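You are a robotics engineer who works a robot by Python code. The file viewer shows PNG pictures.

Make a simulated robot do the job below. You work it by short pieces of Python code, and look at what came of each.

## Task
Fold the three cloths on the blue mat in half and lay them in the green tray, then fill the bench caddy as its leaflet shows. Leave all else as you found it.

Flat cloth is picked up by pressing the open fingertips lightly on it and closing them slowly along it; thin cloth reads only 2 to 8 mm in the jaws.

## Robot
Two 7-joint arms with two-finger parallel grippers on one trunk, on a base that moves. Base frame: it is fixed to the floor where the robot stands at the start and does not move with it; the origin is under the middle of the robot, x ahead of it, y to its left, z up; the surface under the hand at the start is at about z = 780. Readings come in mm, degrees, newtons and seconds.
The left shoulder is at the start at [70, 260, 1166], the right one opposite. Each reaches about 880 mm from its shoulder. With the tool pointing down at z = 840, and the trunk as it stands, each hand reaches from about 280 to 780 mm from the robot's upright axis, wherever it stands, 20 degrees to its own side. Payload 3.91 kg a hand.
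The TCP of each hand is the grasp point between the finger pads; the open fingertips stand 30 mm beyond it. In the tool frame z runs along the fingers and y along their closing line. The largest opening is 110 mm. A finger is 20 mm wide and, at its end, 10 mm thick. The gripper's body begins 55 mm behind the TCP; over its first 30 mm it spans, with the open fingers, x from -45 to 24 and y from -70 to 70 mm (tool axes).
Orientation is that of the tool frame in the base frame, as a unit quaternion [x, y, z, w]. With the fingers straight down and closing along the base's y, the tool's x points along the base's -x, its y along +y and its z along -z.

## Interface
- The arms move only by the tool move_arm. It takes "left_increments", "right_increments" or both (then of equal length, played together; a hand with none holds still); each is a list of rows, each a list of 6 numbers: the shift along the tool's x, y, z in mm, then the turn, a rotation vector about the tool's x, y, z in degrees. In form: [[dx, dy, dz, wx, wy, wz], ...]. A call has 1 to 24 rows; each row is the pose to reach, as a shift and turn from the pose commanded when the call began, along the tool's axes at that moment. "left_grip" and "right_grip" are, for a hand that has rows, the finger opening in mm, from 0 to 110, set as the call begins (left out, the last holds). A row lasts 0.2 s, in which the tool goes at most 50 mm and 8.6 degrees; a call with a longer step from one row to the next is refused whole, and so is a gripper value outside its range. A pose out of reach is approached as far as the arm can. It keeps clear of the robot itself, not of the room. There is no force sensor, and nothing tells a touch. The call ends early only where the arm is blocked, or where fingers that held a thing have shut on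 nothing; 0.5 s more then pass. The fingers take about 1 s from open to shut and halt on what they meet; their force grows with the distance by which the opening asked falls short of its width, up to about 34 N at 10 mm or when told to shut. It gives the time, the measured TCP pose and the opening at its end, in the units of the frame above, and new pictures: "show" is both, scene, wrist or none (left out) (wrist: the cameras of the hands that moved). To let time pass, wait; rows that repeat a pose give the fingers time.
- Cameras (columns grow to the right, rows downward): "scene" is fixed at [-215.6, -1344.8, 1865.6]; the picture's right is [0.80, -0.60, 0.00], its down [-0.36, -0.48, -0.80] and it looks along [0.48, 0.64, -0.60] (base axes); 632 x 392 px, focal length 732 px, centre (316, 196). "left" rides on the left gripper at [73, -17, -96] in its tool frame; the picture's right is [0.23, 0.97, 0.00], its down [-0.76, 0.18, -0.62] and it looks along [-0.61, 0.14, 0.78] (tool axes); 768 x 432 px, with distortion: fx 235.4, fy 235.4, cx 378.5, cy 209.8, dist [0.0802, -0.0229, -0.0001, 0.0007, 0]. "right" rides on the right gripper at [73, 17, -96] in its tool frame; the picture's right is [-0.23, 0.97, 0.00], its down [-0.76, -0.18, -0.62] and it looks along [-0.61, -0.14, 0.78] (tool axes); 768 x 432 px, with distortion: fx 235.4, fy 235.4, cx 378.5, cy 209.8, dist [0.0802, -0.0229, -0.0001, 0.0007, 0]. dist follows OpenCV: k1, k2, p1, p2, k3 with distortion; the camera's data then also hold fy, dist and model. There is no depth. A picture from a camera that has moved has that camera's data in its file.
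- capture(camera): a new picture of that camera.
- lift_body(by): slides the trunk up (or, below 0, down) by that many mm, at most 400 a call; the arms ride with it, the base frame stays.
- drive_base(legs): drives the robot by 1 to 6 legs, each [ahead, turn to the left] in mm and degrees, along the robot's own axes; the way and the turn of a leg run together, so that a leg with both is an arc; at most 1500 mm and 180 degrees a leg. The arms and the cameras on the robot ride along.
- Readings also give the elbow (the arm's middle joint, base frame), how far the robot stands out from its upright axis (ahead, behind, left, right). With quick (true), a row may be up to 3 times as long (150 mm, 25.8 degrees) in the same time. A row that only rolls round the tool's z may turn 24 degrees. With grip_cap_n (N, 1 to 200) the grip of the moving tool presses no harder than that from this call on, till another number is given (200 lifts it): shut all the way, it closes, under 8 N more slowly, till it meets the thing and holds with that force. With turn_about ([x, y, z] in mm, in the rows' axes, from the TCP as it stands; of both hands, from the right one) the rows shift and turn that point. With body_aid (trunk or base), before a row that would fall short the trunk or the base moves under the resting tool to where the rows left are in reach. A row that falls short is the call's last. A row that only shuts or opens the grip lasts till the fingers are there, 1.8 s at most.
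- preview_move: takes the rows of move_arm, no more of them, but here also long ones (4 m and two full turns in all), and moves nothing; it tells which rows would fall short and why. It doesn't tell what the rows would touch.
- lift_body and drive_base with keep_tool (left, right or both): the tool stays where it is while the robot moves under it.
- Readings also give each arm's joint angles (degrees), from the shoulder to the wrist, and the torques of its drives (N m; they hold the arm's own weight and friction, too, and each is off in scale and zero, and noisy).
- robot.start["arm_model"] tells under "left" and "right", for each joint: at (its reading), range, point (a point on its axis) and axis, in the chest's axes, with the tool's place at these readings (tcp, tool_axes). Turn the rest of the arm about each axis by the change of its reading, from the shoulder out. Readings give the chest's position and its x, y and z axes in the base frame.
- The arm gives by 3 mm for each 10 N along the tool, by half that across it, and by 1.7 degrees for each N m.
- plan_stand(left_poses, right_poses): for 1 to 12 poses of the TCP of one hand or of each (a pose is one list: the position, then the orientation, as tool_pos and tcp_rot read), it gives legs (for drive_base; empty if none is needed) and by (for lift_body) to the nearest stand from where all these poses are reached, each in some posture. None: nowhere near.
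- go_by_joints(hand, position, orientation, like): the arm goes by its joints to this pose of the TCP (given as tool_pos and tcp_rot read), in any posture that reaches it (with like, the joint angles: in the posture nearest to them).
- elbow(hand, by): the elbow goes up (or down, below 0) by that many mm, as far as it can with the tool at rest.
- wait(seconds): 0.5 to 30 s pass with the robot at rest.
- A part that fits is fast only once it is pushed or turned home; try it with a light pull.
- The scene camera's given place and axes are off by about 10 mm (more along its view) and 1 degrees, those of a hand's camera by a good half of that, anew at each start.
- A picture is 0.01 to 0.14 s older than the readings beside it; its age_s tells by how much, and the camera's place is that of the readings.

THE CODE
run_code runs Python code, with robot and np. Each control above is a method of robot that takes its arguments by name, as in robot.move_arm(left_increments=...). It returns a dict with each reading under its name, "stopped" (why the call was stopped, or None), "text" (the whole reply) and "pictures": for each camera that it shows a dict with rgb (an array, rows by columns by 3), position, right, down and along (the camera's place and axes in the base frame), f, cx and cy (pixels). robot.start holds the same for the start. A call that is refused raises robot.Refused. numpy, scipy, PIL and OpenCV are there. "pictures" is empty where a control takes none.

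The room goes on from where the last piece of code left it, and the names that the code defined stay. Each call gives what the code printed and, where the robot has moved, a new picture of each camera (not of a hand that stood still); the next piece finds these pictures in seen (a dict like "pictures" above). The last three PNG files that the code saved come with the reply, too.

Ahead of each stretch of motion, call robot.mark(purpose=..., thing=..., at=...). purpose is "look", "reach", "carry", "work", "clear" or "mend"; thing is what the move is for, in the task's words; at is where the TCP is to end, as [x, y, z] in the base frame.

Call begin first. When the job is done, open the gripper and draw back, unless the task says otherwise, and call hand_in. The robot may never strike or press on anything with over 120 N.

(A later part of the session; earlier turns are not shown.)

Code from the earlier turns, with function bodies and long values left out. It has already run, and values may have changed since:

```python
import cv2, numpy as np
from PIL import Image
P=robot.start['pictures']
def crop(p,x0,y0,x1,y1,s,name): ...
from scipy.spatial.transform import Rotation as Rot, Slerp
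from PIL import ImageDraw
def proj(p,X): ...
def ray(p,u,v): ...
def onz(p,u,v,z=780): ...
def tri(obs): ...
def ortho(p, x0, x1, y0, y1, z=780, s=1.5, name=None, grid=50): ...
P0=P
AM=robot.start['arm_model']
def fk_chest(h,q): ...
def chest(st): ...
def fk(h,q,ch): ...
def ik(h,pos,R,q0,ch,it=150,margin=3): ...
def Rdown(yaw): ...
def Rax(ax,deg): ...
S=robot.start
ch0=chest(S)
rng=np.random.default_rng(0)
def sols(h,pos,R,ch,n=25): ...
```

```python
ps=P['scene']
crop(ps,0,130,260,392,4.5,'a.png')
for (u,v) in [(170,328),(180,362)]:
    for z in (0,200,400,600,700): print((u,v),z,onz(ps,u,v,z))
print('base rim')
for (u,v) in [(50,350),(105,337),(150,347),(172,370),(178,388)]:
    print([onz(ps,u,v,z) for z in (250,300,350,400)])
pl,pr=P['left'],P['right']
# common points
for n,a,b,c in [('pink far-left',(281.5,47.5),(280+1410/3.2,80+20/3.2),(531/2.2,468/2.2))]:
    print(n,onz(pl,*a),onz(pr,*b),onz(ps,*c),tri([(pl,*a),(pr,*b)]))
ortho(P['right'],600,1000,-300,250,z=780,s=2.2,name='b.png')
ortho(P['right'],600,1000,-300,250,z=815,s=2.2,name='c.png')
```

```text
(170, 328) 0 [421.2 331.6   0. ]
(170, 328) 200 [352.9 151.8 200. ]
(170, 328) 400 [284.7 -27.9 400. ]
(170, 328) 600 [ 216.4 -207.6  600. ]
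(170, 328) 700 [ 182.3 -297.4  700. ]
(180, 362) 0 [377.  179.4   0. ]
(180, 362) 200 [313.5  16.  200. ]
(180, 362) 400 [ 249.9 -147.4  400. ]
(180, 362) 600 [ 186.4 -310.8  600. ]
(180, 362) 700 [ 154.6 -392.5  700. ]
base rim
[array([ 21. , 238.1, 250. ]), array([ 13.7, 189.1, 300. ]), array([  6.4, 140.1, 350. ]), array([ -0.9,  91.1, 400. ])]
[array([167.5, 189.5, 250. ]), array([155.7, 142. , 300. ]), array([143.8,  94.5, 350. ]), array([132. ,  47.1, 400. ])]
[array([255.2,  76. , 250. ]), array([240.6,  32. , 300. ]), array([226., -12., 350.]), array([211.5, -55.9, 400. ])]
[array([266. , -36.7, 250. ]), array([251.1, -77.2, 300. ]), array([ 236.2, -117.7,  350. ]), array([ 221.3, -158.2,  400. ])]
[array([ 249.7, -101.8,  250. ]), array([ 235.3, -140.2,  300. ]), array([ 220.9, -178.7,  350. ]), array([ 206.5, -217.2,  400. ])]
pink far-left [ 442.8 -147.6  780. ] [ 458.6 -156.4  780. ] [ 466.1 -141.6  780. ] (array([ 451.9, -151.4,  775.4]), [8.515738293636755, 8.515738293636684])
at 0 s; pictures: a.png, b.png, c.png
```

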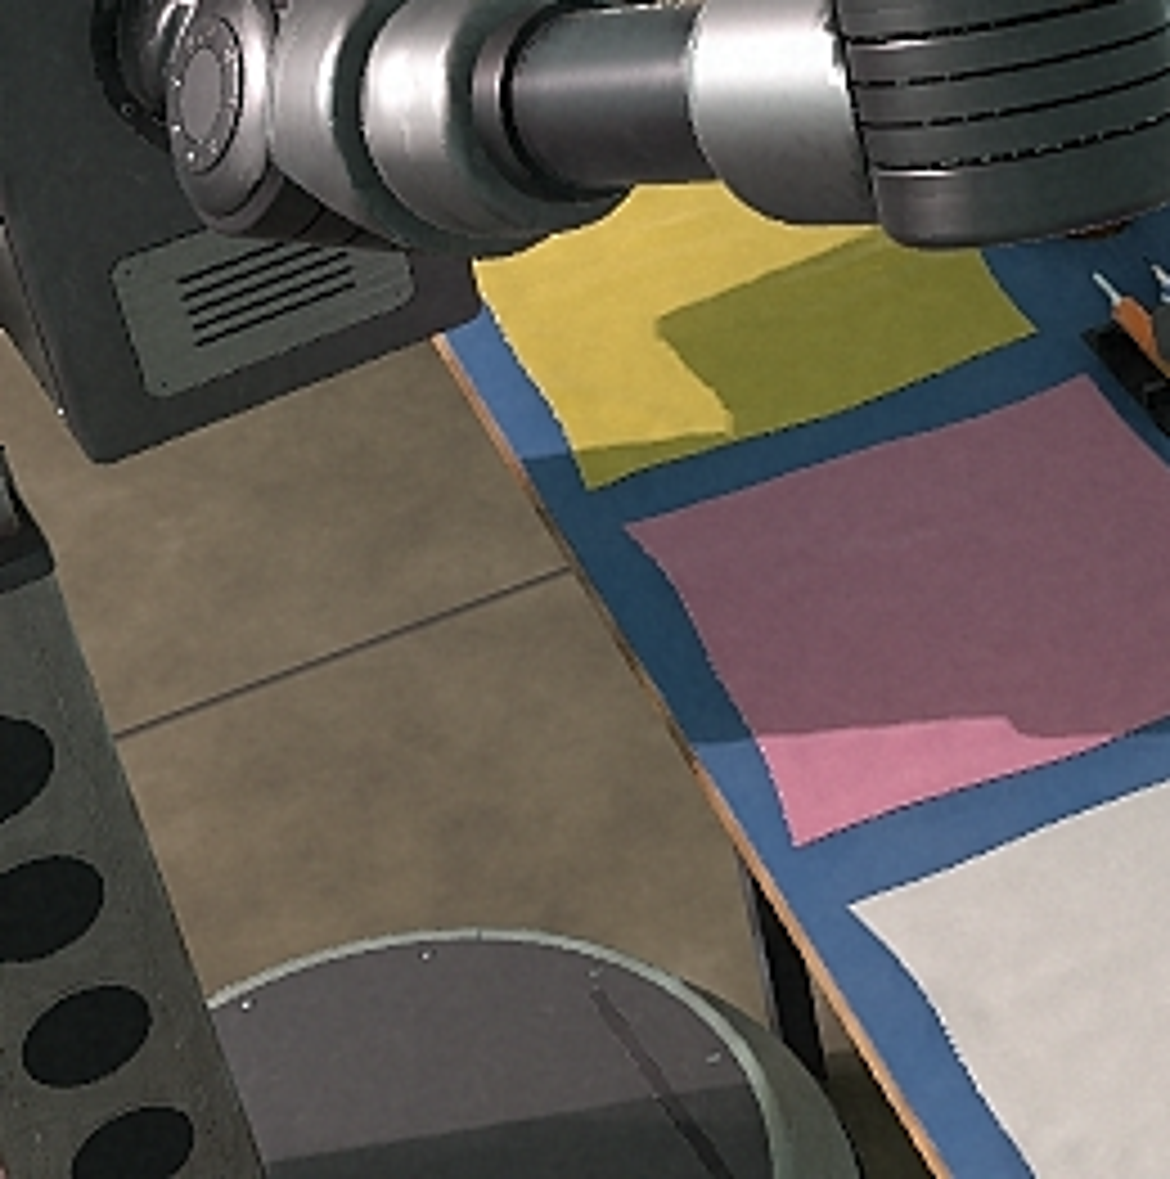

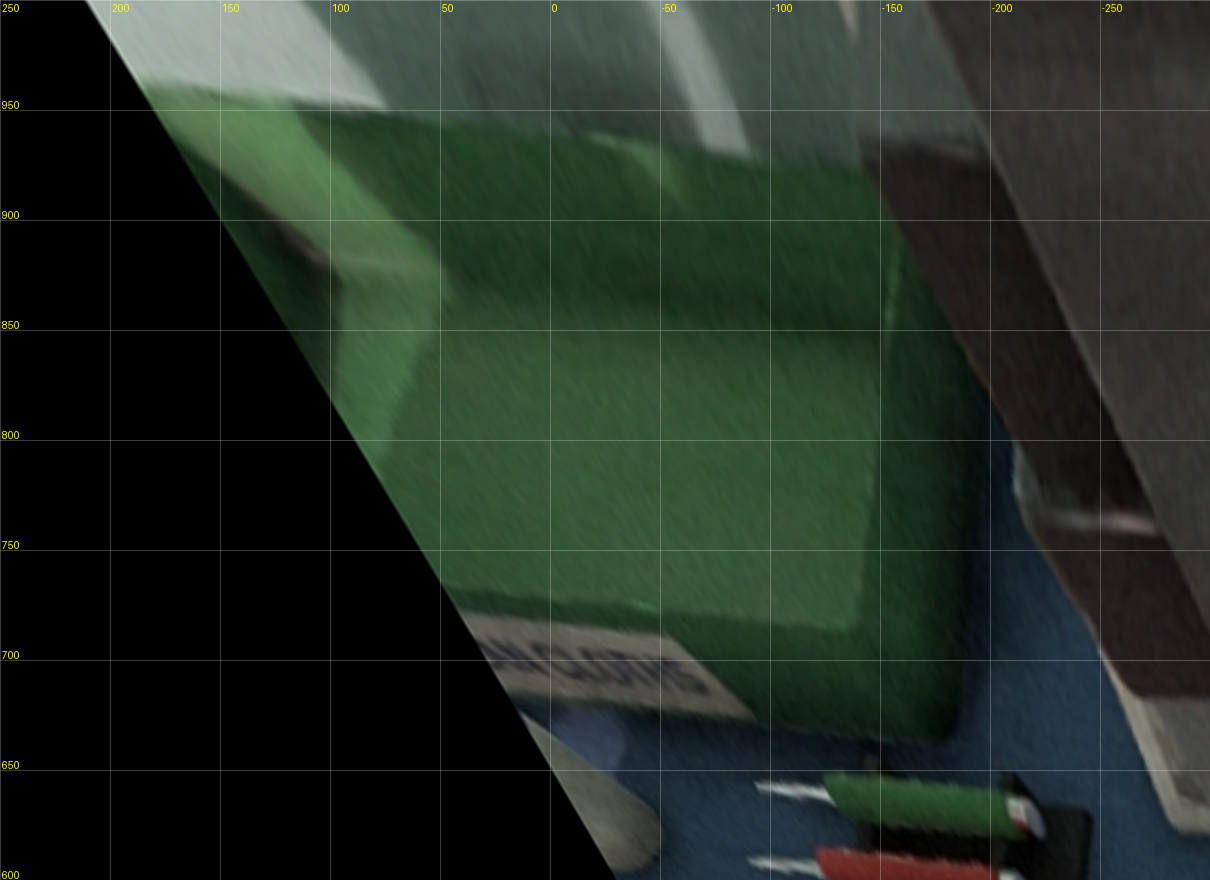

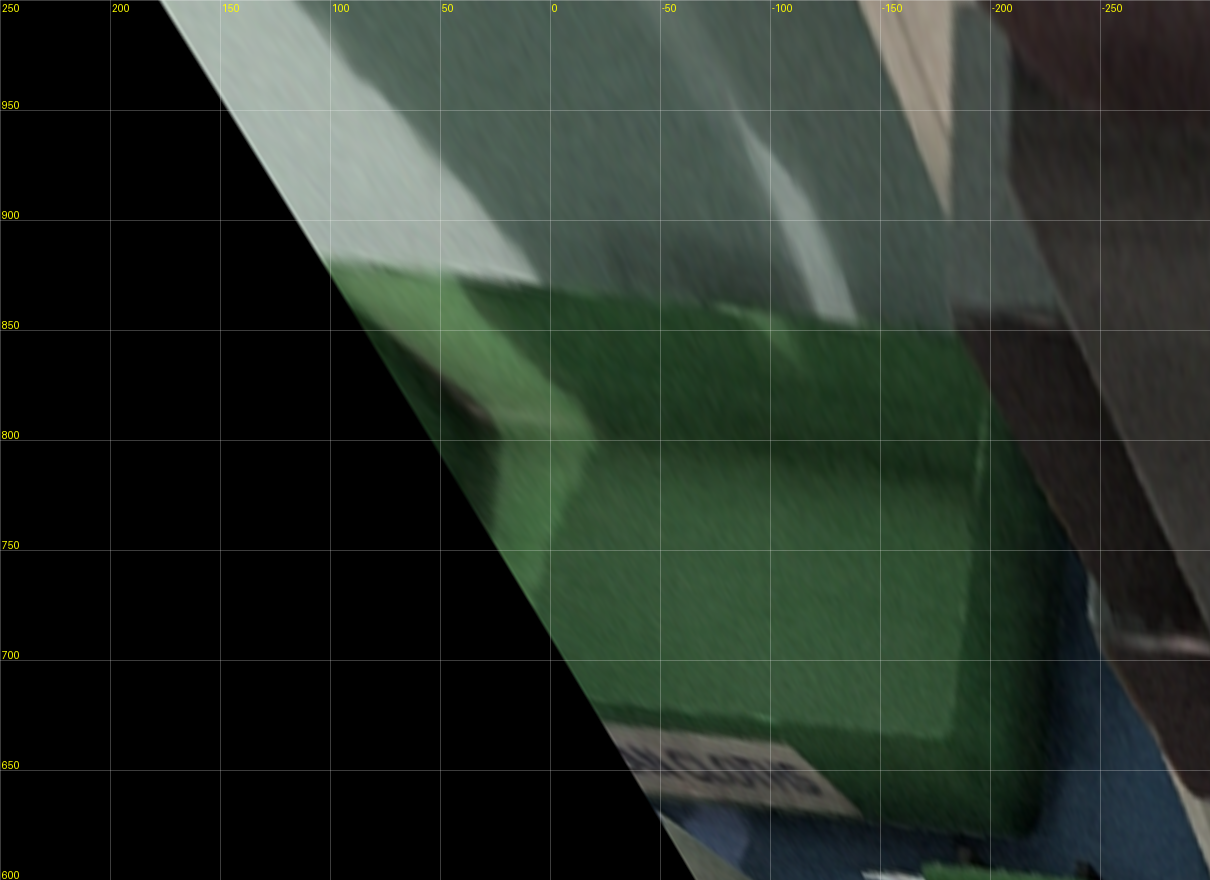

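```python
from scipy.interpolate import PchipInterpolator, CubicSpline
class G: pass
G.st=robot.start; G.cmd={}; G.views=[]
def meas(h,st=None):
    st=st or G.st
    return np.array(st[h+'_tool_pos'],float), Rot.from_quat(st[h+'_tcp_rot']).as_matrix()
def sync(hs=('left','right')):
    for h in hs: G.cmd[h]=meas(h)
sync()
CAMT={'left':np.array([73,-17,-96.]),'right':np.array([73,17,-96.])}
def addview(cam,p,st,tag=''):
    v=dict(p); v['cam']=cam; v['tag']=tag; v['raw']={k:np.array(p[k],float) for k in ('position','right','down','along')}
    if cam!='scene': v['tool']=meas(cam,st); v['open']=st[cam+'_opening']
    G.views.append(v); v['id']=len(G.views)-1
    return v
for c in ('scene','left','right'): addview(c,P0[c],robot.start,'start')
def snap(tag='',cams=('scene','left','right')):
    out={}
    for c in cams:
        r=robot.capture(camera=c)
        st=r if 'left_tool_pos' in r else G.st
        out[c]=addview(c,r['pictures'][c],st,tag)
    print('views',{c:v['id'] for c,v in out.items()})
    return out
def dense(start,wps,N=60):
    """smooth path from start through waypoints; returns fn(u), u in [0,len(wps)]"""
    ps=np.array([start[0]]+[np.array(w[0],float) for w in wps]); Rs=[start[1]]+[w[1] for w in wps]
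    n=len(wps); u=np.arange(n+1)
    fp=PchipInterpolator(u,ps) if n>1 else (lambda t: ps[0]+np.multiply.outer(t,ps[1]-ps[0]))
    sl=Slerp(u,Rot.from_matrix(np.array(Rs)))
    return fp,sl
def plan(paths,v=42,w=7.5,ease=True,start=None,nmin=1):
    """paths: hand->list of (pos,R), same count per hand. returns hand->list of poses per row"""
    start=start or G.cmd
    F={h:dense(start[h],wp) for h,wp in paths.items()}
    n=len(next(iter(paths.values()))); U=np.linspace(0,n,n*100+1)
    vv=np.array(v if np.ndim(v) else [v]*n,float)[np.minimum((U[:-1]+1e-9).astype(int),n-1)]
    cost=np.zeros(len(U)-1)+1e-6
    for h,(fp,sl) in F.items():
        p=fp(U); r=sl(U)
        cost=np.maximum(cost,np.linalg.norm(np.diff(p,axis=0),axis=1)/vv)
        cost=np.maximum(cost,np.degrees((r[:-1].inv()*r[1:]).magnitude())/w)
    C=np.r_[0,np.cumsum(cost)]; T=C[-1]
    K=max(nmin,int(np.ceil(T+(1.0 if ease and T>1 else 0))))
    wts=np.ones(K)
    if ease and K>=3: wts[0]=0.55; wts[-1]=0.45
    cs=np.cumsum(wts)/wts.sum()*T
    uu=np.clip(np.interp(cs,C,U),0,n); uu[-1]=n
    return {h:[(fp(np.array([x]))[0],sl([x])[0].as_matrix()) for x in uu] for h,(fp,sl) in F.items()}
def torows(h,poses):
    p0,R0=G.cmd[h]
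    return [[float(x) for x in np.r_[R0.T@(p-p0),np.degrees(Rot.from_matrix(R0.T@R).as_rotvec())]] for p,R in poses]
def report(hs=('left','right')):
    st=G.st
    for h in hs:
        p,R=meas(h); pc,Rc=G.cmd[h]
        print(h,'pos',p,'err',p-pc,'rerr %.1f'%np.degrees(Rot.from_matrix(R@Rc.T).magnitude()),'open',st[h+'_opening'],'q',st[h+'_joint angles'],'tq',st[h+'_joint torques'])
    print('t',st['clock'],'chest',st['chest position'],'base',st['robot x, y, heading'],'stopped',st['stopped'])
def play(pl,grip=None,verbose=True,**kw):
    K=len(next(iter(pl.values()))); i=0; nch=int(np.ceil(K/24)); per=int(np.ceil(K/nch))
    while i<K:
        a={h+'_increments':torows(h,ps[i:i+per]) for h,ps in pl.items()}
        if grip and i==0:
            for h,g in grip.items(): a[h+'_grip']=float(g)
        r=robot.move_arm(**a,**kw); G.st=r
        for h,ps in pl.items(): G.cmd[h]=ps[i:i+per][-1]
        if r['stopped']:
            print('STOPPED',r['text']); sync(tuple(pl)); break
        i+=per
    if verbose: report(tuple(pl))
    return G.st
def go(paths,grip=None,v=42,w=7.5,ease=True,nmin=1,**kw):
    return play(plan(paths,v,w,ease,nmin=nmin),grip,**kw)
def prev(paths,v=42,w=7.5):
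    pl=plan(paths,v,w); K=len(next(iter(pl.values())))
    if K>24:
        idx=np.round(np.linspace(0,K-1,24)).astype(int); pl={h:[ps[i] for i in idx] for h,ps in pl.items()}
    r=robot.preview_move(**{h+'_increments':torows(h,ps) for h,ps in pl.items()})
    print(K,'rows:',r['text']); return r
RC=Rdown(-95)
Rt=lambda a: Rax([np.sin(np.radians(5)),np.cos(np.radians(5)),0],-a)@RC
print(Rt(25)[:,2])
r=prev({'left':[([352,140,930],RC),([348,140,810],RC),([350,140,1030],RC),([780,85,1000],Rt(30)),([790,85,920],Rt(30)),([700,90,812],Rt(25))],
      'right':[([333,-72,930],RC),([329,-72,810],RC),([331,-72,1030],RC),([761,-127,1000],Rt(30)),([771,-127,920],Rt(30)),([681,-122,812],Rt(25))]})
print({k:v for k,v in r.items() if k not in('text','pictures')})
```

```text
[ 0.4 -0.  -0.9]
38 rows: right hand would fall short: row 6, 7, 8, 9, 10, 11, 12, 13, 14, 15, 16, 17, 18, 19, 20, 21, 22, 23, 24 (row 6: joint 2, 4 at its end (1 is at the shoulder); short by 77.0 mm and 14.0 degrees; another posture of the arm reaches the last pose; with body_aid the robot looks for a place from which the rows are in reach)
{'stopped': None, 'right hand would fall short': 'row 6, 7, 8, 9, 10, 11, 12, 13, 14, 15, 16, 17, 18, 19, 20, 21, 22, 23, 24 (row 6: joint 2, 4 at its end (1 is at the shoulder); short by 77.0 mm and 14.0 degrees; another posture of the arm reaches the last pose; with body_aid the robot looks for a place from which the rows are in reach)'}
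at 0 s; pictures: scene
```

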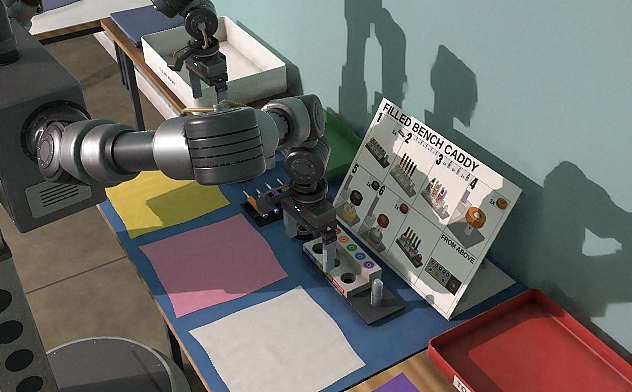

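```python
from scipy.optimize import least_squares
import time
def _rot(a,t):
    K=np.array([[0,-a[2],a[1]],[a[2],0,-a[0]],[-a[1],a[0],0]]); return np.eye(3)+np.sin(t)*K+(1-np.cos(t))*K@K
_M={h:(np.array(AM[h]['point']),np.array(AM[h]['axis'])/np.linalg.norm(AM[h]['axis'],axis=1)[:,None],np.array(AM[h]['at']),np.array(AM[h]['tcp']),Rot.from_matrix(np.array(AM[h]['tool_axes']).T).as_matrix()) for h in AM}
def fk_chest(h,q):
    Pn,A,at,tcp,TA=_M[h]; R=np.eye(3); t=np.zeros(3); pts=np.zeros((7,3)); axs=np.zeros((7,3))
    for i in range(7):
        pts[i]=R@Pn[i]+t; axs[i]=R@A[i]
        Ri=_rot(A[i],np.radians(q[i]-at[i])); t=t+R@(Pn[i]-Ri@Pn[i]); R=R@Ri
    return R@tcp+t,R@TA,pts,axs
def ik2(h,pos,R,q0,ch,wmid=3.0,wq0=0.0,nfev=40):
    rg=np.array(AM[h]['range']); mid=rg.mean(1); half=(rg[:,1]-rg[:,0])/2; q0=np.clip(q0,rg[:,0]+.5,rg[:,1]-.5)
    def f(q):
        p,Rc,_,_=fk(h,q,ch)
        return np.r_[p-pos,300*Rot.from_matrix(Rc@R.T).as_rotvec(),wmid*((q-mid)/half)**5,wq0*(q-q0)]
    def jac(q):
        p,Rc,pts,axs=fk(h,q,ch)
        return np.vstack([np.radians(1)*np.cross(axs,p-pts).T,np.radians(300)*axs.T,np.diag(wmid*5*((q-mid)/half)**4/half),wq0*np.eye(7)])
    s=least_squares(f,q0,jac,bounds=(rg[:,0],rg[:,1]),max_nfev=nfev)
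    return s.x,np.linalg.norm(s.fun[:6])
def sols(h,pos,R,ch,n=24):
    rg=np.array(AM[h]['range']); out=[]
    for i in range(n):
        q,e=ik2(h,np.array(pos,float),R,rng.uniform(rg[:,0],rg[:,1]),ch,nfev=80)
        if e<1.5 and all(np.abs(q-o[1]).max()>8 for o in out): out.append((np.min(np.minimum(q-rg[:,0],rg[:,1]-q)),q,fk(h,q,ch)[2][3]))
    out.sort(key=lambda a:-a[0]); return out
def chest_at(x,y,hd,z=1166): return np.array([x,y,z],float),Rax([0,0,1],hd)
def show(h,pos,R,ch,tag=''):
    o=sols(h,pos,R,ch); print(tag,h,np.array(pos),len(o))
    for m,q,e in o[:4]: print('     ',round(m),q,e)
t=time.time()
show('right',[333,-72,930],RC,ch0); show('right',[329,-72,810],RC,ch0); show('right',[331,-72,1000],RC,ch0)
show('right',[761,-127,1000],Rt(30),ch0);show('right',[771,-127,920],Rt(30),ch0);show('right',[681,-122,812],Rt(25),ch0)
show('left',[352,140,930],RC,ch0);show('left',[780,85,1000],Rt(30),ch0);show('left',[700,90,812],Rt(25),ch0)
for hd in (-30,-45):
    c=chest_at(0,0,hd); show('left',[336,-160,810],RC,c,hd); show('right',[314,-375,810],RC,c,hd)
for c,tag in ((chest_at(0,0,-55),'-55'),(chest_at(0,0,-65),'-65'),(chest_at(50,-90,-60),'-60f')):
    show('left',[305,-445,810],RC,c,tag); show('right',[285,-660,810],RC,c,tag)
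print(time.time()-t)
```

```text
right [333 -72 930] 1
      9 [ 114.7    3.8 -111.7  135.4  -59.     4.2  132.9] [ 419.5 -256.7 1314.4]
 right [329 -72 810] 1
      16 [  94.7    1.5 -118.9  127.8  -63.8  -13.3  127. ] [ 448.9 -242.7 1182.1]
 right [ 331  -72 1000] 1
      8 [ 125.4    7.1 -106.7  136.2  -56.6   16.2  133.7] [ 384.2 -277.5 1378.6]
 right [ 761 -127 1000] 3
      19 [ 104.     3.7 -111.5   51.4  -64.6   -0.7   55.3] [ 441.  -255.5 1246.6]
      17 [ 67.6  -5.6  -5.   54.  -59.1 -94.5 -19.2] [ 429.6 -220.1 1051.2]
      17 [ 65.   -6.4  -5.1  58.5 -47.7 -96.4 -30.2] [ 423.4 -214.9 1035.1]
 right [ 771 -127  920] 2
      23 [ 66.1   0.2 -23.2  47.5 -55.9 -76.4 -11.6] [ 427.6 -248.8 1039.1]
      21 [  92.5    3.2 -102.1   43.6  -62.6  -11.3   45.6] [ 449.4 -250.7 1176.1]
 right [ 681 -122  812] 2
      22 [  85.1   10.4 -105.1   67.6  -61.6  -20.7   61.1] [ 445.5 -298.7 1125.5]
      21 [ 43.8  -1.6 -14.5  69.9 -53.4 -88.6 -17.8] [ 353.4 -241.4  914.2]
 left [352 140 930] 1
      5 [ 115.2   15.7 -115.9  139.   -59.9    2.8  -66.5] [ 412.3  335.8 1312.2]
 left [ 780   85 1000] 2
      20 [ 102.8   -3.2 -115.6   39.4  -59.2    8.6 -135.7] [ 439.9  211.2 1236.4]
      14 [ 66.4  -9.4  -8.5  53.1 -26.8 -90.  124.9] [ 423.6  193.6 1044.9]
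 left [700  90 812] 2
      28 [  85.6    6.3 -107.8   60.5  -55.8  -14.3 -130.6] [ 447.5  272.3 1127.6]
      17 [ 41.8  -6.5 -16.7  69.  -13.6 -86.3 116.9] [342.1 208.8 906.4]
-30 left [ 336 -160  810] 1
      21 [  94.8   -1.5 -116.8  115.4  -63.4   -6.8  -40.9] [ 498.7  -30.7 1183.7]
-30 right [ 314 -375  810] 1
      20 [  94.7   21.8 -117.9  110.6  -63.9   -4.8   61.7] [ 186.1 -540.2 1181.6]
-45 left [ 336 -160  810] 1
      15 [  94.8   11.6 -120.1  129.5  -63.9  -14.2  -26.7] [ 534.8  -95.8 1181.7]
-45 right [ 314 -375  810] 1
      21 [  94.2    2.8 -116.6   93.5  -63.4    2.6   50.3] [ 140.2 -494.9 1179.8]
-55 left [ 305 -445  810] 1
      17 [  92.2   -6.2 -116.3   72.2  -65.2   10.   -49.9] [ 411.3 -253.1 1166.8]
-55 right [ 285 -660  810] 1
      19 [ 66.   -4.5  -4.   22.2 -46.8 -87.5 -87.6] [  58.1 -480.5 1041.3]
-65 left [ 305 -445  810] 1
      20 [  93.8    7.8 -117.    87.1  -63.7    5.   -40.4] [ 447.5 -286.3 1176.9]
-65 right [ 285 -660  810] 0
-60f left [ 305 -445  810] 1
      21 [  94.8    2.8 -116.8  105.1  -63.1   -2.1  -24.4] [ 492.1 -353.2 1183.5]
-60f right [ 285 -660  810] 2
      18 [  91.3    0.5 -118.3   60.4  -65.5   14.7    7.8] [  70.4 -596.2 1160. ]
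      1 [  40.3  -11.4  -16.    72.1    4.7 -113.8 -129.9] [  62.7 -465.3  903.8]
13.68847393989563
at 0 s; pictures: none, as the robot has not moved
```

```python
q0=np.array(G.st['right_joint angles'])
for tgt in ([350,-90,950],):
    q1,e=ik2('right',np.array(tgt,float),RC,np.array([114.7,3.8,-111.7,135.4,-59.,4.2,132.9]),ch0); print(q1,e)
    for s in np.linspace(0,1,9):
        p,R,pts,_=fk('right',q0+s*(q1-q0),ch0); print('%.2f'%s,p,R[:,2]*100,pts[3])
r=prev({'left':[([365,140,950],RC)]})
```

```text
[ 117.5    8.6 -111.7  134.9  -59.     7.9  128.2] 0.05078893960133572
0.00 [ 391.6 -497.5  965.5] [   0.   -0. -100.] [ 186.8 -591.1 1311.1]
0.12 [ 357.6 -501.9  934.9] [  7.4  18.3 -98. ] [ 118.6 -627.1 1250.5]
0.25 [ 355.4 -445.3  895.3] [ 12.8  40.5 -90.5] [ 100.6 -638.6 1164.4]
0.38 [ 376.  -345.7  879. ] [ 11.6  60.7 -78.6] [ 138.3 -624.7 1085.2]
0.50 [ 391.9 -230.5  895.5] [  1.4  72.9 -68.4] [ 218.2 -587.2 1042.9]
0.62 [ 382.6 -129.1  927.3] [-13.6  72.9 -67.1] [ 313.  -529.6 1054.5]
0.75 [354.1 -65.9 948. ] [-24.   59.2 -76.9] [ 391.3 -456.8 1119.4]
0.88 [334.6 -53.4 948.5] [-20.3  33.4 -92. ] [ 427.9 -374.4 1220.5]
1.00 [350. -90. 950.] [  -0.   -0. -100.] [ 411.  -288.  1330.7]
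13 rows: every row is in reach
at 0 s; pictures: scene
```

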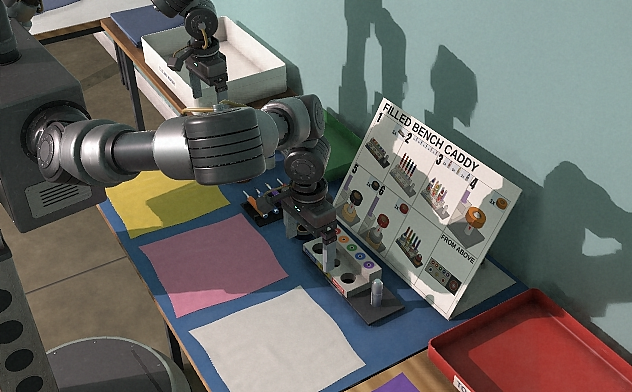

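```python
robot.mark(purpose='reach',thing='yellow cloth',at=[350,140,930])
go({'left':[([360,142,930],RC)]},grip={'left':40})
V=snap('left hover',('scene','left'))
quat=lambda R:[float(x) for x in Rot.from_matrix(R).as_quat()]
robot.mark(purpose='reach',thing='yellow cloth',at=[340,-75,930])
try:
    r=robot.go_by_joints(hand='right',position=[340.,-75.,930.],orientation=quat(RC),like=[114.7,3.8,-111.7,135.4,-59.,4.2,132.9]); G.st=r; print(r['text']); sync(('right',))
    V=snap('both hover')
except robot.Refused as e: print('refused',e)
```

```text
left pos [359.9 141.9 929.5] err [-0.1 -0.1 -0.5] rerr 0.5 open 40.0 q [123.3, 11.6, -128.5, 137.6, -46.2, 2.0, -69.1] tq [14.91, -0.24, 4.58, -0.35, -0.06, 0.13, 0.16]
t 3.0 chest [0.2, -0.1, 1165.9] base [-4.2, 0.1, -0.2] stopped None
views {'scene': 3, 'left': 4}
clock: 8.3
left_tool_pos: [359.6, 142.0, 929.6]
left_tcp_rot: [-0.676, 0.737, -0.003, 0.0]
left_opening: 40.0
left_joint angles: [123.4, 11.5, -128.4, 137.6, -46.2, 2.2, -69.3]
left_joint torques: [15.23, 0.12, 4.67, 0.05, -0.07, 0.03, 0.16]
left_elbow: [394.0, 312.0, 1356.0]
right_tool_pos: [339.9, -74.7, 930.1]
right_tcp_rot: [-0.676, 0.737, -0.002, 0.0]
right_opening: 110.0
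right_joint angles: [115.7, 4.2, -113.1, 134.5, -57.8, 4.6, 131.4]
right_joint torques: [16.05, 0.57, 4.52, -1.12, -0.08, 0.11, 0.06]
right_elbow: [417.0, -260.0, 1319.0]
trunk travel left (down, up): [-676.0, 264.0]
robot x, y, heading: [-4.2, 0.1, -0.2]
stands out: [500.0, 280.0, 400.0, 340.0]
chest position: [0.1, 0.1, 1165.3]
chest axes: [[1.0, 0.0, 0.0], [0.0, 1.0, -0.0001], [0.0, 0.0001, 1.0]]
views {'scene': 5, 'left': 6, 'right': 7}
at 8 s; pictures: scene, right, left
```

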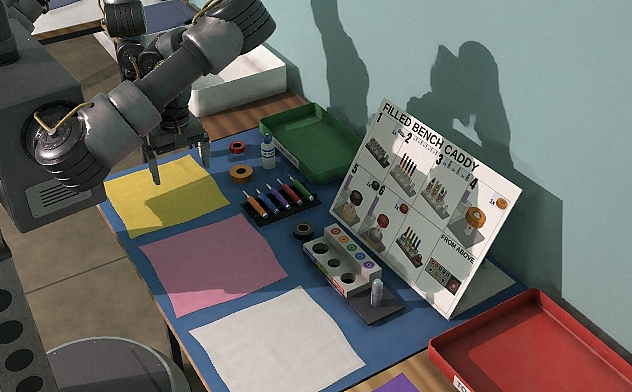

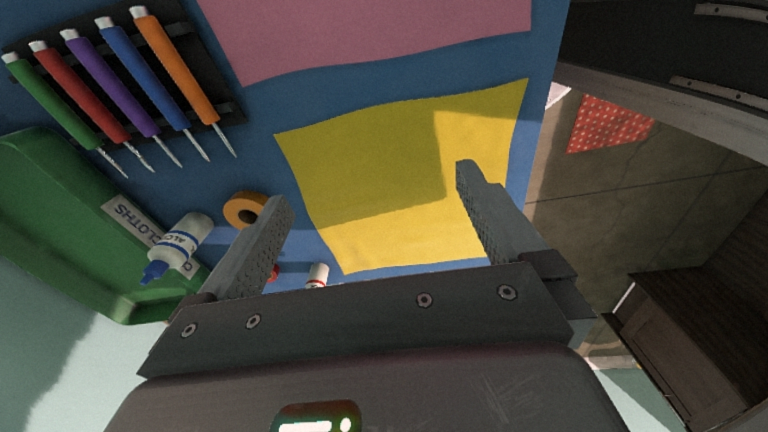

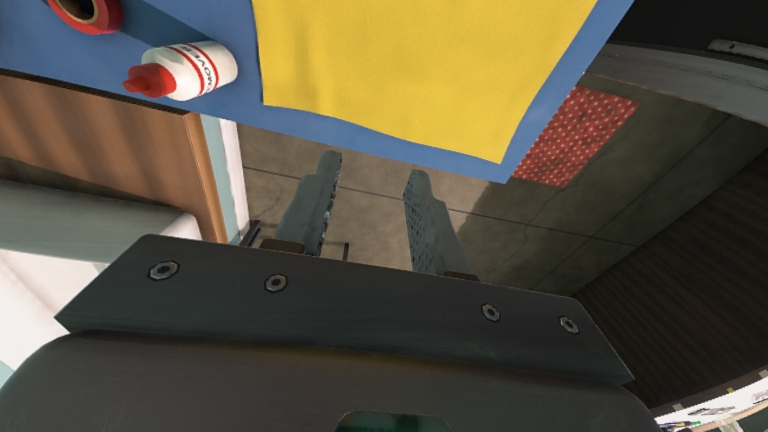

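```python
W=G.views
def patches(items,name,r=10,s=9,cols=8):
    n=len(items); rows=(n+cols-1)//cols; sz=(2*r+1)*s
    I=Image.new('RGB',(cols*(sz+4),rows*(sz+16)),(0,0,0)); D=ImageDraw.Draw(I)
    for k,(lab,vid,u,v) in enumerate(items):
        M=np.array([[1/s,0,u-(sz-1)/2/s],[0,1/s,v-(sz-1)/2/s]])
        im=cv2.warpAffine(W[vid]['rgb'],M,(sz,sz),flags=cv2.INTER_CUBIC|cv2.WARP_INVERSE_MAP)
        g=min(2.5,220/max(40,np.percentile(im,98))); im=np.clip(im*max(g,1),0,255).astype(np.uint8)
        x0=(k%cols)*(sz+4); y0=(k//cols)*(sz+16)+14
        I.paste(Image.fromarray(im),(x0,y0)); c=(sz-1)/2
        for a,b in (((c-12,c),(c-4,c)),((c+4,c),(c+12,c)),((c,c-12),(c,c-4)),((c,c+4),(c,c+12))):
            D.line([(x0+a[0],y0+a[1]),(x0+b[0],y0+b[1])],fill=(0,255,255))
        D.text((x0,y0-12),f'{lab} v{vid} {u:.1f},{v:.1f}',fill=(255,255,255))
    I.save(name)
def subpix(vid,u,v,win=4,chan='rb'):
    im=W[vid]['rgb'].astype(np.float32)
    g=im[...,0]-0.3*im[...,2] if chan=='rb' else im.mean(2)
    c=np.array([[[u,v]]],np.float32)
    cv2.cornerSubPix(np.ascontiguousarray(g),c,(win,win),(-1,-1),(3,40,0.01)); return float(c[0,0,0]),float(c[0,0,1])
# views: 0 scene,1 left,2 right,5 scene,6 left,7 right
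raw={
'Yfl':[(1,492,124),(6,264,105),(7,345,275),(5,190,153)],
'Yfr':[(1,321,59),(7,274,134),(5,230,204)],
'Ynl':[(6,501,163),(5,104,183)],
'Ynr':[(7,528,78),(5,130,238)],
'Pfl':[(1,281,47),(2,720,86),(7,243,87),(5,242,213)],
'Pfr':[(2,469,111),(5,288,276)],
'Pnl':[(7,531,30),(5,139,247)],
'Wfl':[(2,435,122),(5,301,285)],
'Wfr':[(2,233,145),(5,365,364)],
}
OBS={}
for k,l in raw.items():
    OBS[k]=[(vid,*subpix(vid,u,v,3 if W[vid]['cam']=='scene' else 4)) for vid,u,v in l]
patches([(k,*o) for k,l in OBS.items() for o in l],'a.png')
crop(W[7],0,0,300,300,4.5,'b.png'); crop(W[5],200,90,420,340,5.5,'c.png')
```

```text
at 8 s; pictures: a.png, b.png, c.png
```

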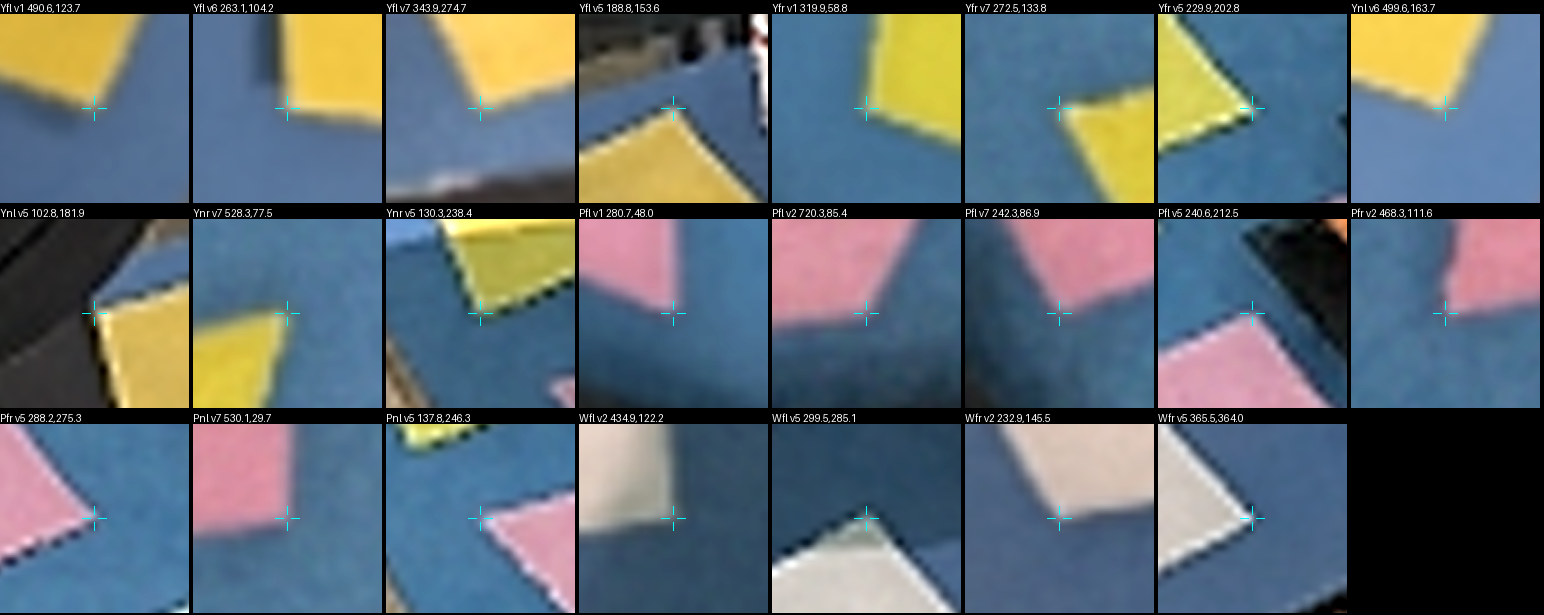

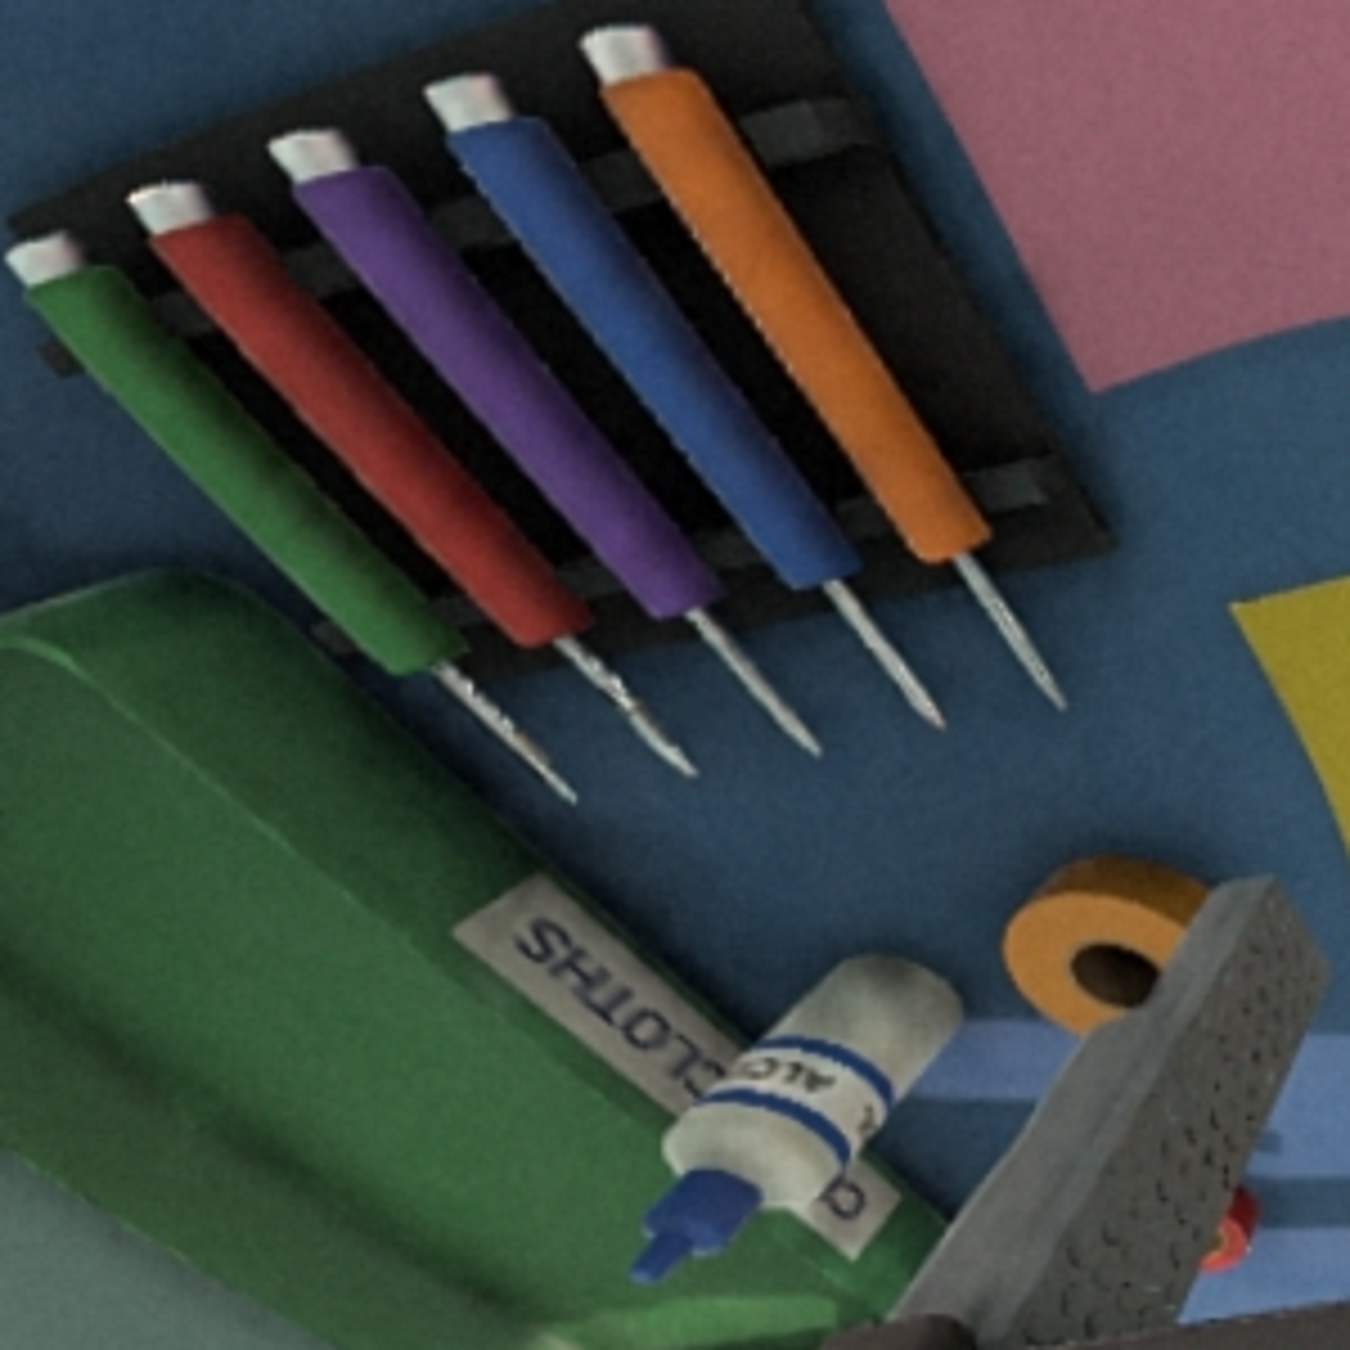

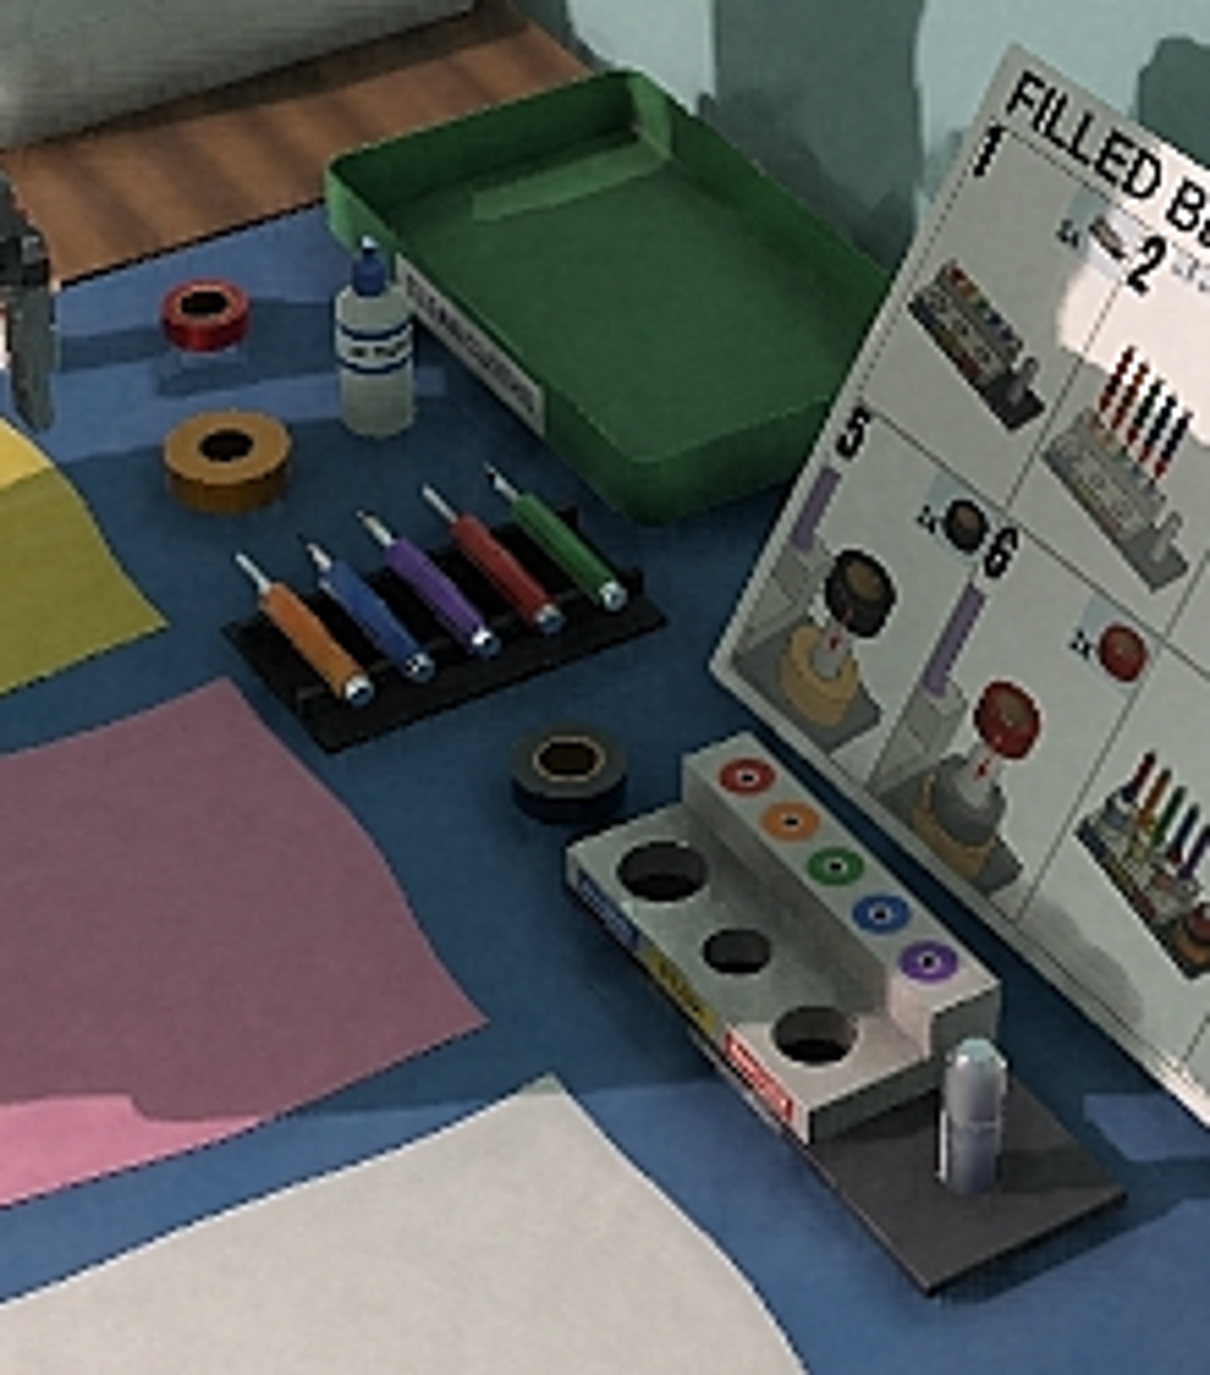

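```python
def cp(vid,x0,y0,s,X,Y): return (vid,x0+X/s-0.5,y0+Y/s-0.5)
c7=lambda X,Y:cp(7,0,0,4.5,X,Y); c5=lambda X,Y:cp(5,200,90,5.5,X,Y); c1=lambda X,Y:cp(1,0,0,2.8,X,Y); c1b=lambda X,Y:cp(1,180,170,5,X,Y); c2=lambda X,Y:cp(2,280,80,3.2,X,Y)
OBS.update({
'to':[c7(1062,708),c5(238,555),c1(896,275)],
'tb':[c7(943,727),c5(308,540),c1(886,337),c2(1508,209)],
'tp':[c7(820,755),c5(362,512),c1(873,396),c2(1444,290)],
'tr':[c7(696,775),c5(427,487),c1(868,451),c2(1387,360)],
'tg':[c7(576,802),c5(490,466),c1(859,497),c2(1335,424)],
'hr':[c5(746,777),c1(150,266)],
'ho':[c5(790,822),c1(60,241),c2(581,472)],
'hg':[c5(835,866),c2(503,479)],'hb':[c5(880,914),c2(427,485)],'hp':[c5(927,961),c2(352,492)],
'L1':[c7(452,933),c5(545,392),c1b(670,184),c2(1350,514)],
'L2':[c7(540,873),c5(545,435),c1b(684,137),c2(1300,475)],
'L3':[c7(855,1260),c5(397,255),c1b(1054,276)],
'L4':[c7(900,1195),c1b(1050,230)],
'btip':[c7(643,1275),c5(368,242),c1b(868,238)],
'blk':[c5(566,759),c1(427,234),c2(867,326)],
'org':[c5(226,446),c1(1034,394)],
})
FLAT=['Yfl','Yfr','Ynl','Ynr','Pfl','Pfr','Pnl','Wfl','Wfr']
G.cal={c:np.zeros(6) for c in ('scene','left','right')}
def camof(v,cal=None,dp=None):
    cal=(cal or G.cal)[v['cam']]; r=v['raw']; B=np.stack([r['right'],r['down'],r['along']],1)
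    U_,_,Vt=np.linalg.svd(B); B=U_@Vt
    Tt=v['tool'][1] if v['cam']!='scene' else B
    pos=r['position']+Tt@cal[:3]; B=B@Rot.from_rotvec(np.radians(cal[3:])).as_matrix()
    if dp is not None: pos=pos+dp[:3]; B=Rot.from_rotvec(np.radians(dp[3:])).as_matrix()@B
    o={k:v[k] for k in ('f','cx','cy','dist','rgb') if k in v}
    o.update(position=pos,right=B[:,0],down=B[:,1],along=B[:,2]); return o
G.dp={}
def C(vid): return camof(W[vid if isinstance(vid,int) else vid['id']],None,G.dp.get(vid if isinstance(vid,int) else vid['id']))
def bundle(OBS,flat=(),verbose=True,z0=(780,4),sp=0.5,sr=0.08,extra=None):
    names=[k for k in OBS]; cams=['scene','left','right']
    vids=sorted({o[0] for l in OBS.values() for o in l if W[o[0]]['cam']!='scene'})
    X0=np.array([tri([(C(o[0]),o[1],o[2]) for o in OBS[k]])[0] if len(OBS[k])>1 else onz(C(OBS[k][0][0]),*OBS[k][0][1:]) for k in names])
    byv={}
    for i,k in enumerate(names):
        for o in OBS[k]: byv.setdefault(o[0],[]).append((i,o[1],o[2]))
    byv={k:np.array(v) for k,v in byv.items()}
    fi=[names.index(k) for k in flat if k in names]; nv=len(vids)
    def unpack(x): return {c:x[6*i:6*i+6] for i,c in enumerate(cams)},x[18],{v:x[19+6*i:25+6*i] for i,v in enumerate(vids)},x[19+6*nv:].reshape(-1,3)
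    def f(x,det=False):
        cal,z,dp,X=unpack(x); res=[]; d={}
        for vid,a in byv.items():
            e=proj(camof(W[vid],cal,dp.get(vid)),X[a[:,0].astype(int)])-a[:,1:]; res.append(e.ravel()/0.5); d[vid]=e
        if det: return d
        res.append(cal['scene']/[10,10,20,1,1,1])
        for c in cams[1:]: res.append(cal[c]/[5,5,5,.6,.6,.6])
        for v in vids: res.append(dp[v]/[sp,sp,sp,sr,sr,sr])
        res.append((X[fi,2]-z)/0.7); res.append([(z-z0[0])/z0[1]])
        if extra: res.append(extra(cal,dict(zip(names,X))))
        return np.concatenate(res)
    x0=np.r_[np.concatenate([G.cal[c] for c in cams]),780,np.zeros(6*nv),X0.ravel()]
    s=least_squares(f,x0,loss='soft_l1',f_scale=2.0,x_scale='jac',max_nfev=30)
    cal,z,dp,X=unpack(s.x); G.cal={c:cal[c].copy() for c in cams}; G.dp.update({k:v.copy() for k,v in dp.items()}); G.X=dict(zip(names,X)); G.z=z
    sd=np.sqrt(np.diag(np.linalg.inv(s.jac.T@s.jac)))
    if verbose:
        for i,c in enumerate(cams): print(c,np.round(cal[c],2).tolist(),'sd',np.round(sd[6*i:6*i+6],2).tolist())
        print('z',z,sd[18])
        d=f(s.x,True)
        for vid,e in d.items():
            n=np.linalg.norm(e,axis=1); print('view',vid,len(n),'rms %.2f'%np.sqrt((n**2).mean()),[(names[int(byv[vid][i,0])],round(n[i],1)) for i in np.where(n>1.3)[0]])
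    return G.X
X=bundle(OBS,FLAT)
for k,v in X.items(): print(k,v)
```

```text
scene [5.28, 3.25, -5.4, -0.26, -0.65, 0.19] sd [6.18, 5.27, 7.35, 0.17, 0.22, 0.18]
left [0.6, 3.71, 5.35, -0.24, -0.35, -0.33] sd [2.09, 2.07, 3.25, 0.36, 0.27, 0.22]
right [10.42, 10.18, -3.84, -0.04, 0.01, -0.61] sd [1.43, 1.11, 2.9, 0.23, 0.15, 0.16]
z 780.9846739800511 2.9368348123845887
view 1 17 rms 0.45 []
view 6 2 rms 0.57 []
view 7 15 rms 0.41 []
view 5 25 rms 0.98 [('Yfl', np.float64(1.4)), ('Ynl', np.float64(3.8)), ('tb', np.float64(2.1))]
view 2 15 rms 0.22 []
Yfl [467.9 146.9 781.3]
Yfr [ 443.7 -100.1  780.8]
Ynl [222.5 172.1 781.9]
Ynr [192.5 -73.7 780.9]
Pfl [ 444.4 -146.3  780.6]
Pfr [ 410.5 -392.9  781.1]
Pnl [ 194.  -109.3  780.9]
Wfl [ 413.3 -430.2  780.9]
Wfr [ 388.8 -677.2  780.8]
to [483.2 -94.6 798.9]
tb [512.8 -98.1 798.6]
tp [ 544.3 -101.3  798.8]
tr [ 576.4 -104.   798.9]
tg [ 608.  -107.   799.4]
hr [ 544.9 -381.4  829.6]
ho [ 542.2 -413.7  829.3]
hg [ 539.2 -445.4  829.7]
hb [ 536.  -477.   829.4]
hp [ 532.7 -509.   830.1]
L1 [654.3 -89.9 811.6]
L2 [651.8 -90.6 788.3]
L3 [664.3  47.9 813.1]
L4 [664.7  46.9 787.7]
btip [604.8 -23.6 878. ]
blk [ 518.6 -295.4  795.1]
org [522.8 -21.2 798.8]
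at 8 s; pictures: none, as the robot has not moved
```

```python
OBS['Ynl']=[o for o in OBS['Ynl'] if o[0]!=5]
X=bundle(OBS,FLAT)
def overlay(vid,segs,box,s,name=None,col=(0,255,255),gain=1.0):
    x0,y0,x1,y1=box; p=C(vid)
    I=Image.fromarray(np.clip(p['rgb']*gain,0,255).astype(np.uint8)).crop(box).resize((int((x1-x0)*s),int((y1-y0)*s)),Image.BICUBIC); D=ImageDraw.Draw(I)
    for sg in segs:
        uv=(proj(p,np.array(sg,float).reshape(-1,3))+0.5-[x0,y0])*s
        if len(uv)==1: a,b=uv[0]; D.ellipse([a-3,b-3,a+3,b+3],outline=col)
        else: D.line([tuple(a) for a in uv],fill=col)
    if name: I.save(name)
    return I
def fingers(vid):
    v=W[vid]; p,R=v['tool']; w=v['open']/2; out=[]
    for sg in (1,-1):
        out.append([p+R@np.array(a) for a in [(10,sg*w,30),(-10,sg*w,30),(-10,sg*(w+10),30),(10,sg*(w+10),30),(10,sg*w,30),(10,sg*w,-20)]])
        out.append([p+R@np.array(a) for a in [(-10,sg*w,30),(-10,sg*w,-20)]])
    return out
overlay(7,fingers(7),(200,140,560,290),4,'a.png',gain=1.5)
overlay(6,fingers(6),(250,130,500,280),5,'b.png',gain=1.5)
ortho(C(7),150,520,-160,220,z=781,s=3,name='c.png',grid=25);
```

```text
scene [2.94, 7.61, -12.85, -0.12, -0.46, 0.27] sd [6.22, 5.37, 7.28, 0.17, 0.22, 0.18]
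left [-2.44, 2.48, 0.57, -0.1, -0.01, -0.01] sd [2.14, 2.02, 3.05, 0.36, 0.27, 0.22]
right [10.88, 9.1, -3.34, -0.26, -0.08, -0.53] sd [1.44, 1.1, 2.79, 0.23, 0.15, 0.16]
z 778.9201641291974 2.834785164493453
view 1 17 rms 0.43 []
view 6 2 rms 0.03 []
view 7 15 rms 0.36 []
view 5 24 rms 0.57 [('tb', np.float64(2.1))]
view 2 15 rms 0.21 []
at 8 s; pictures: a.png, b.png, c.png
```

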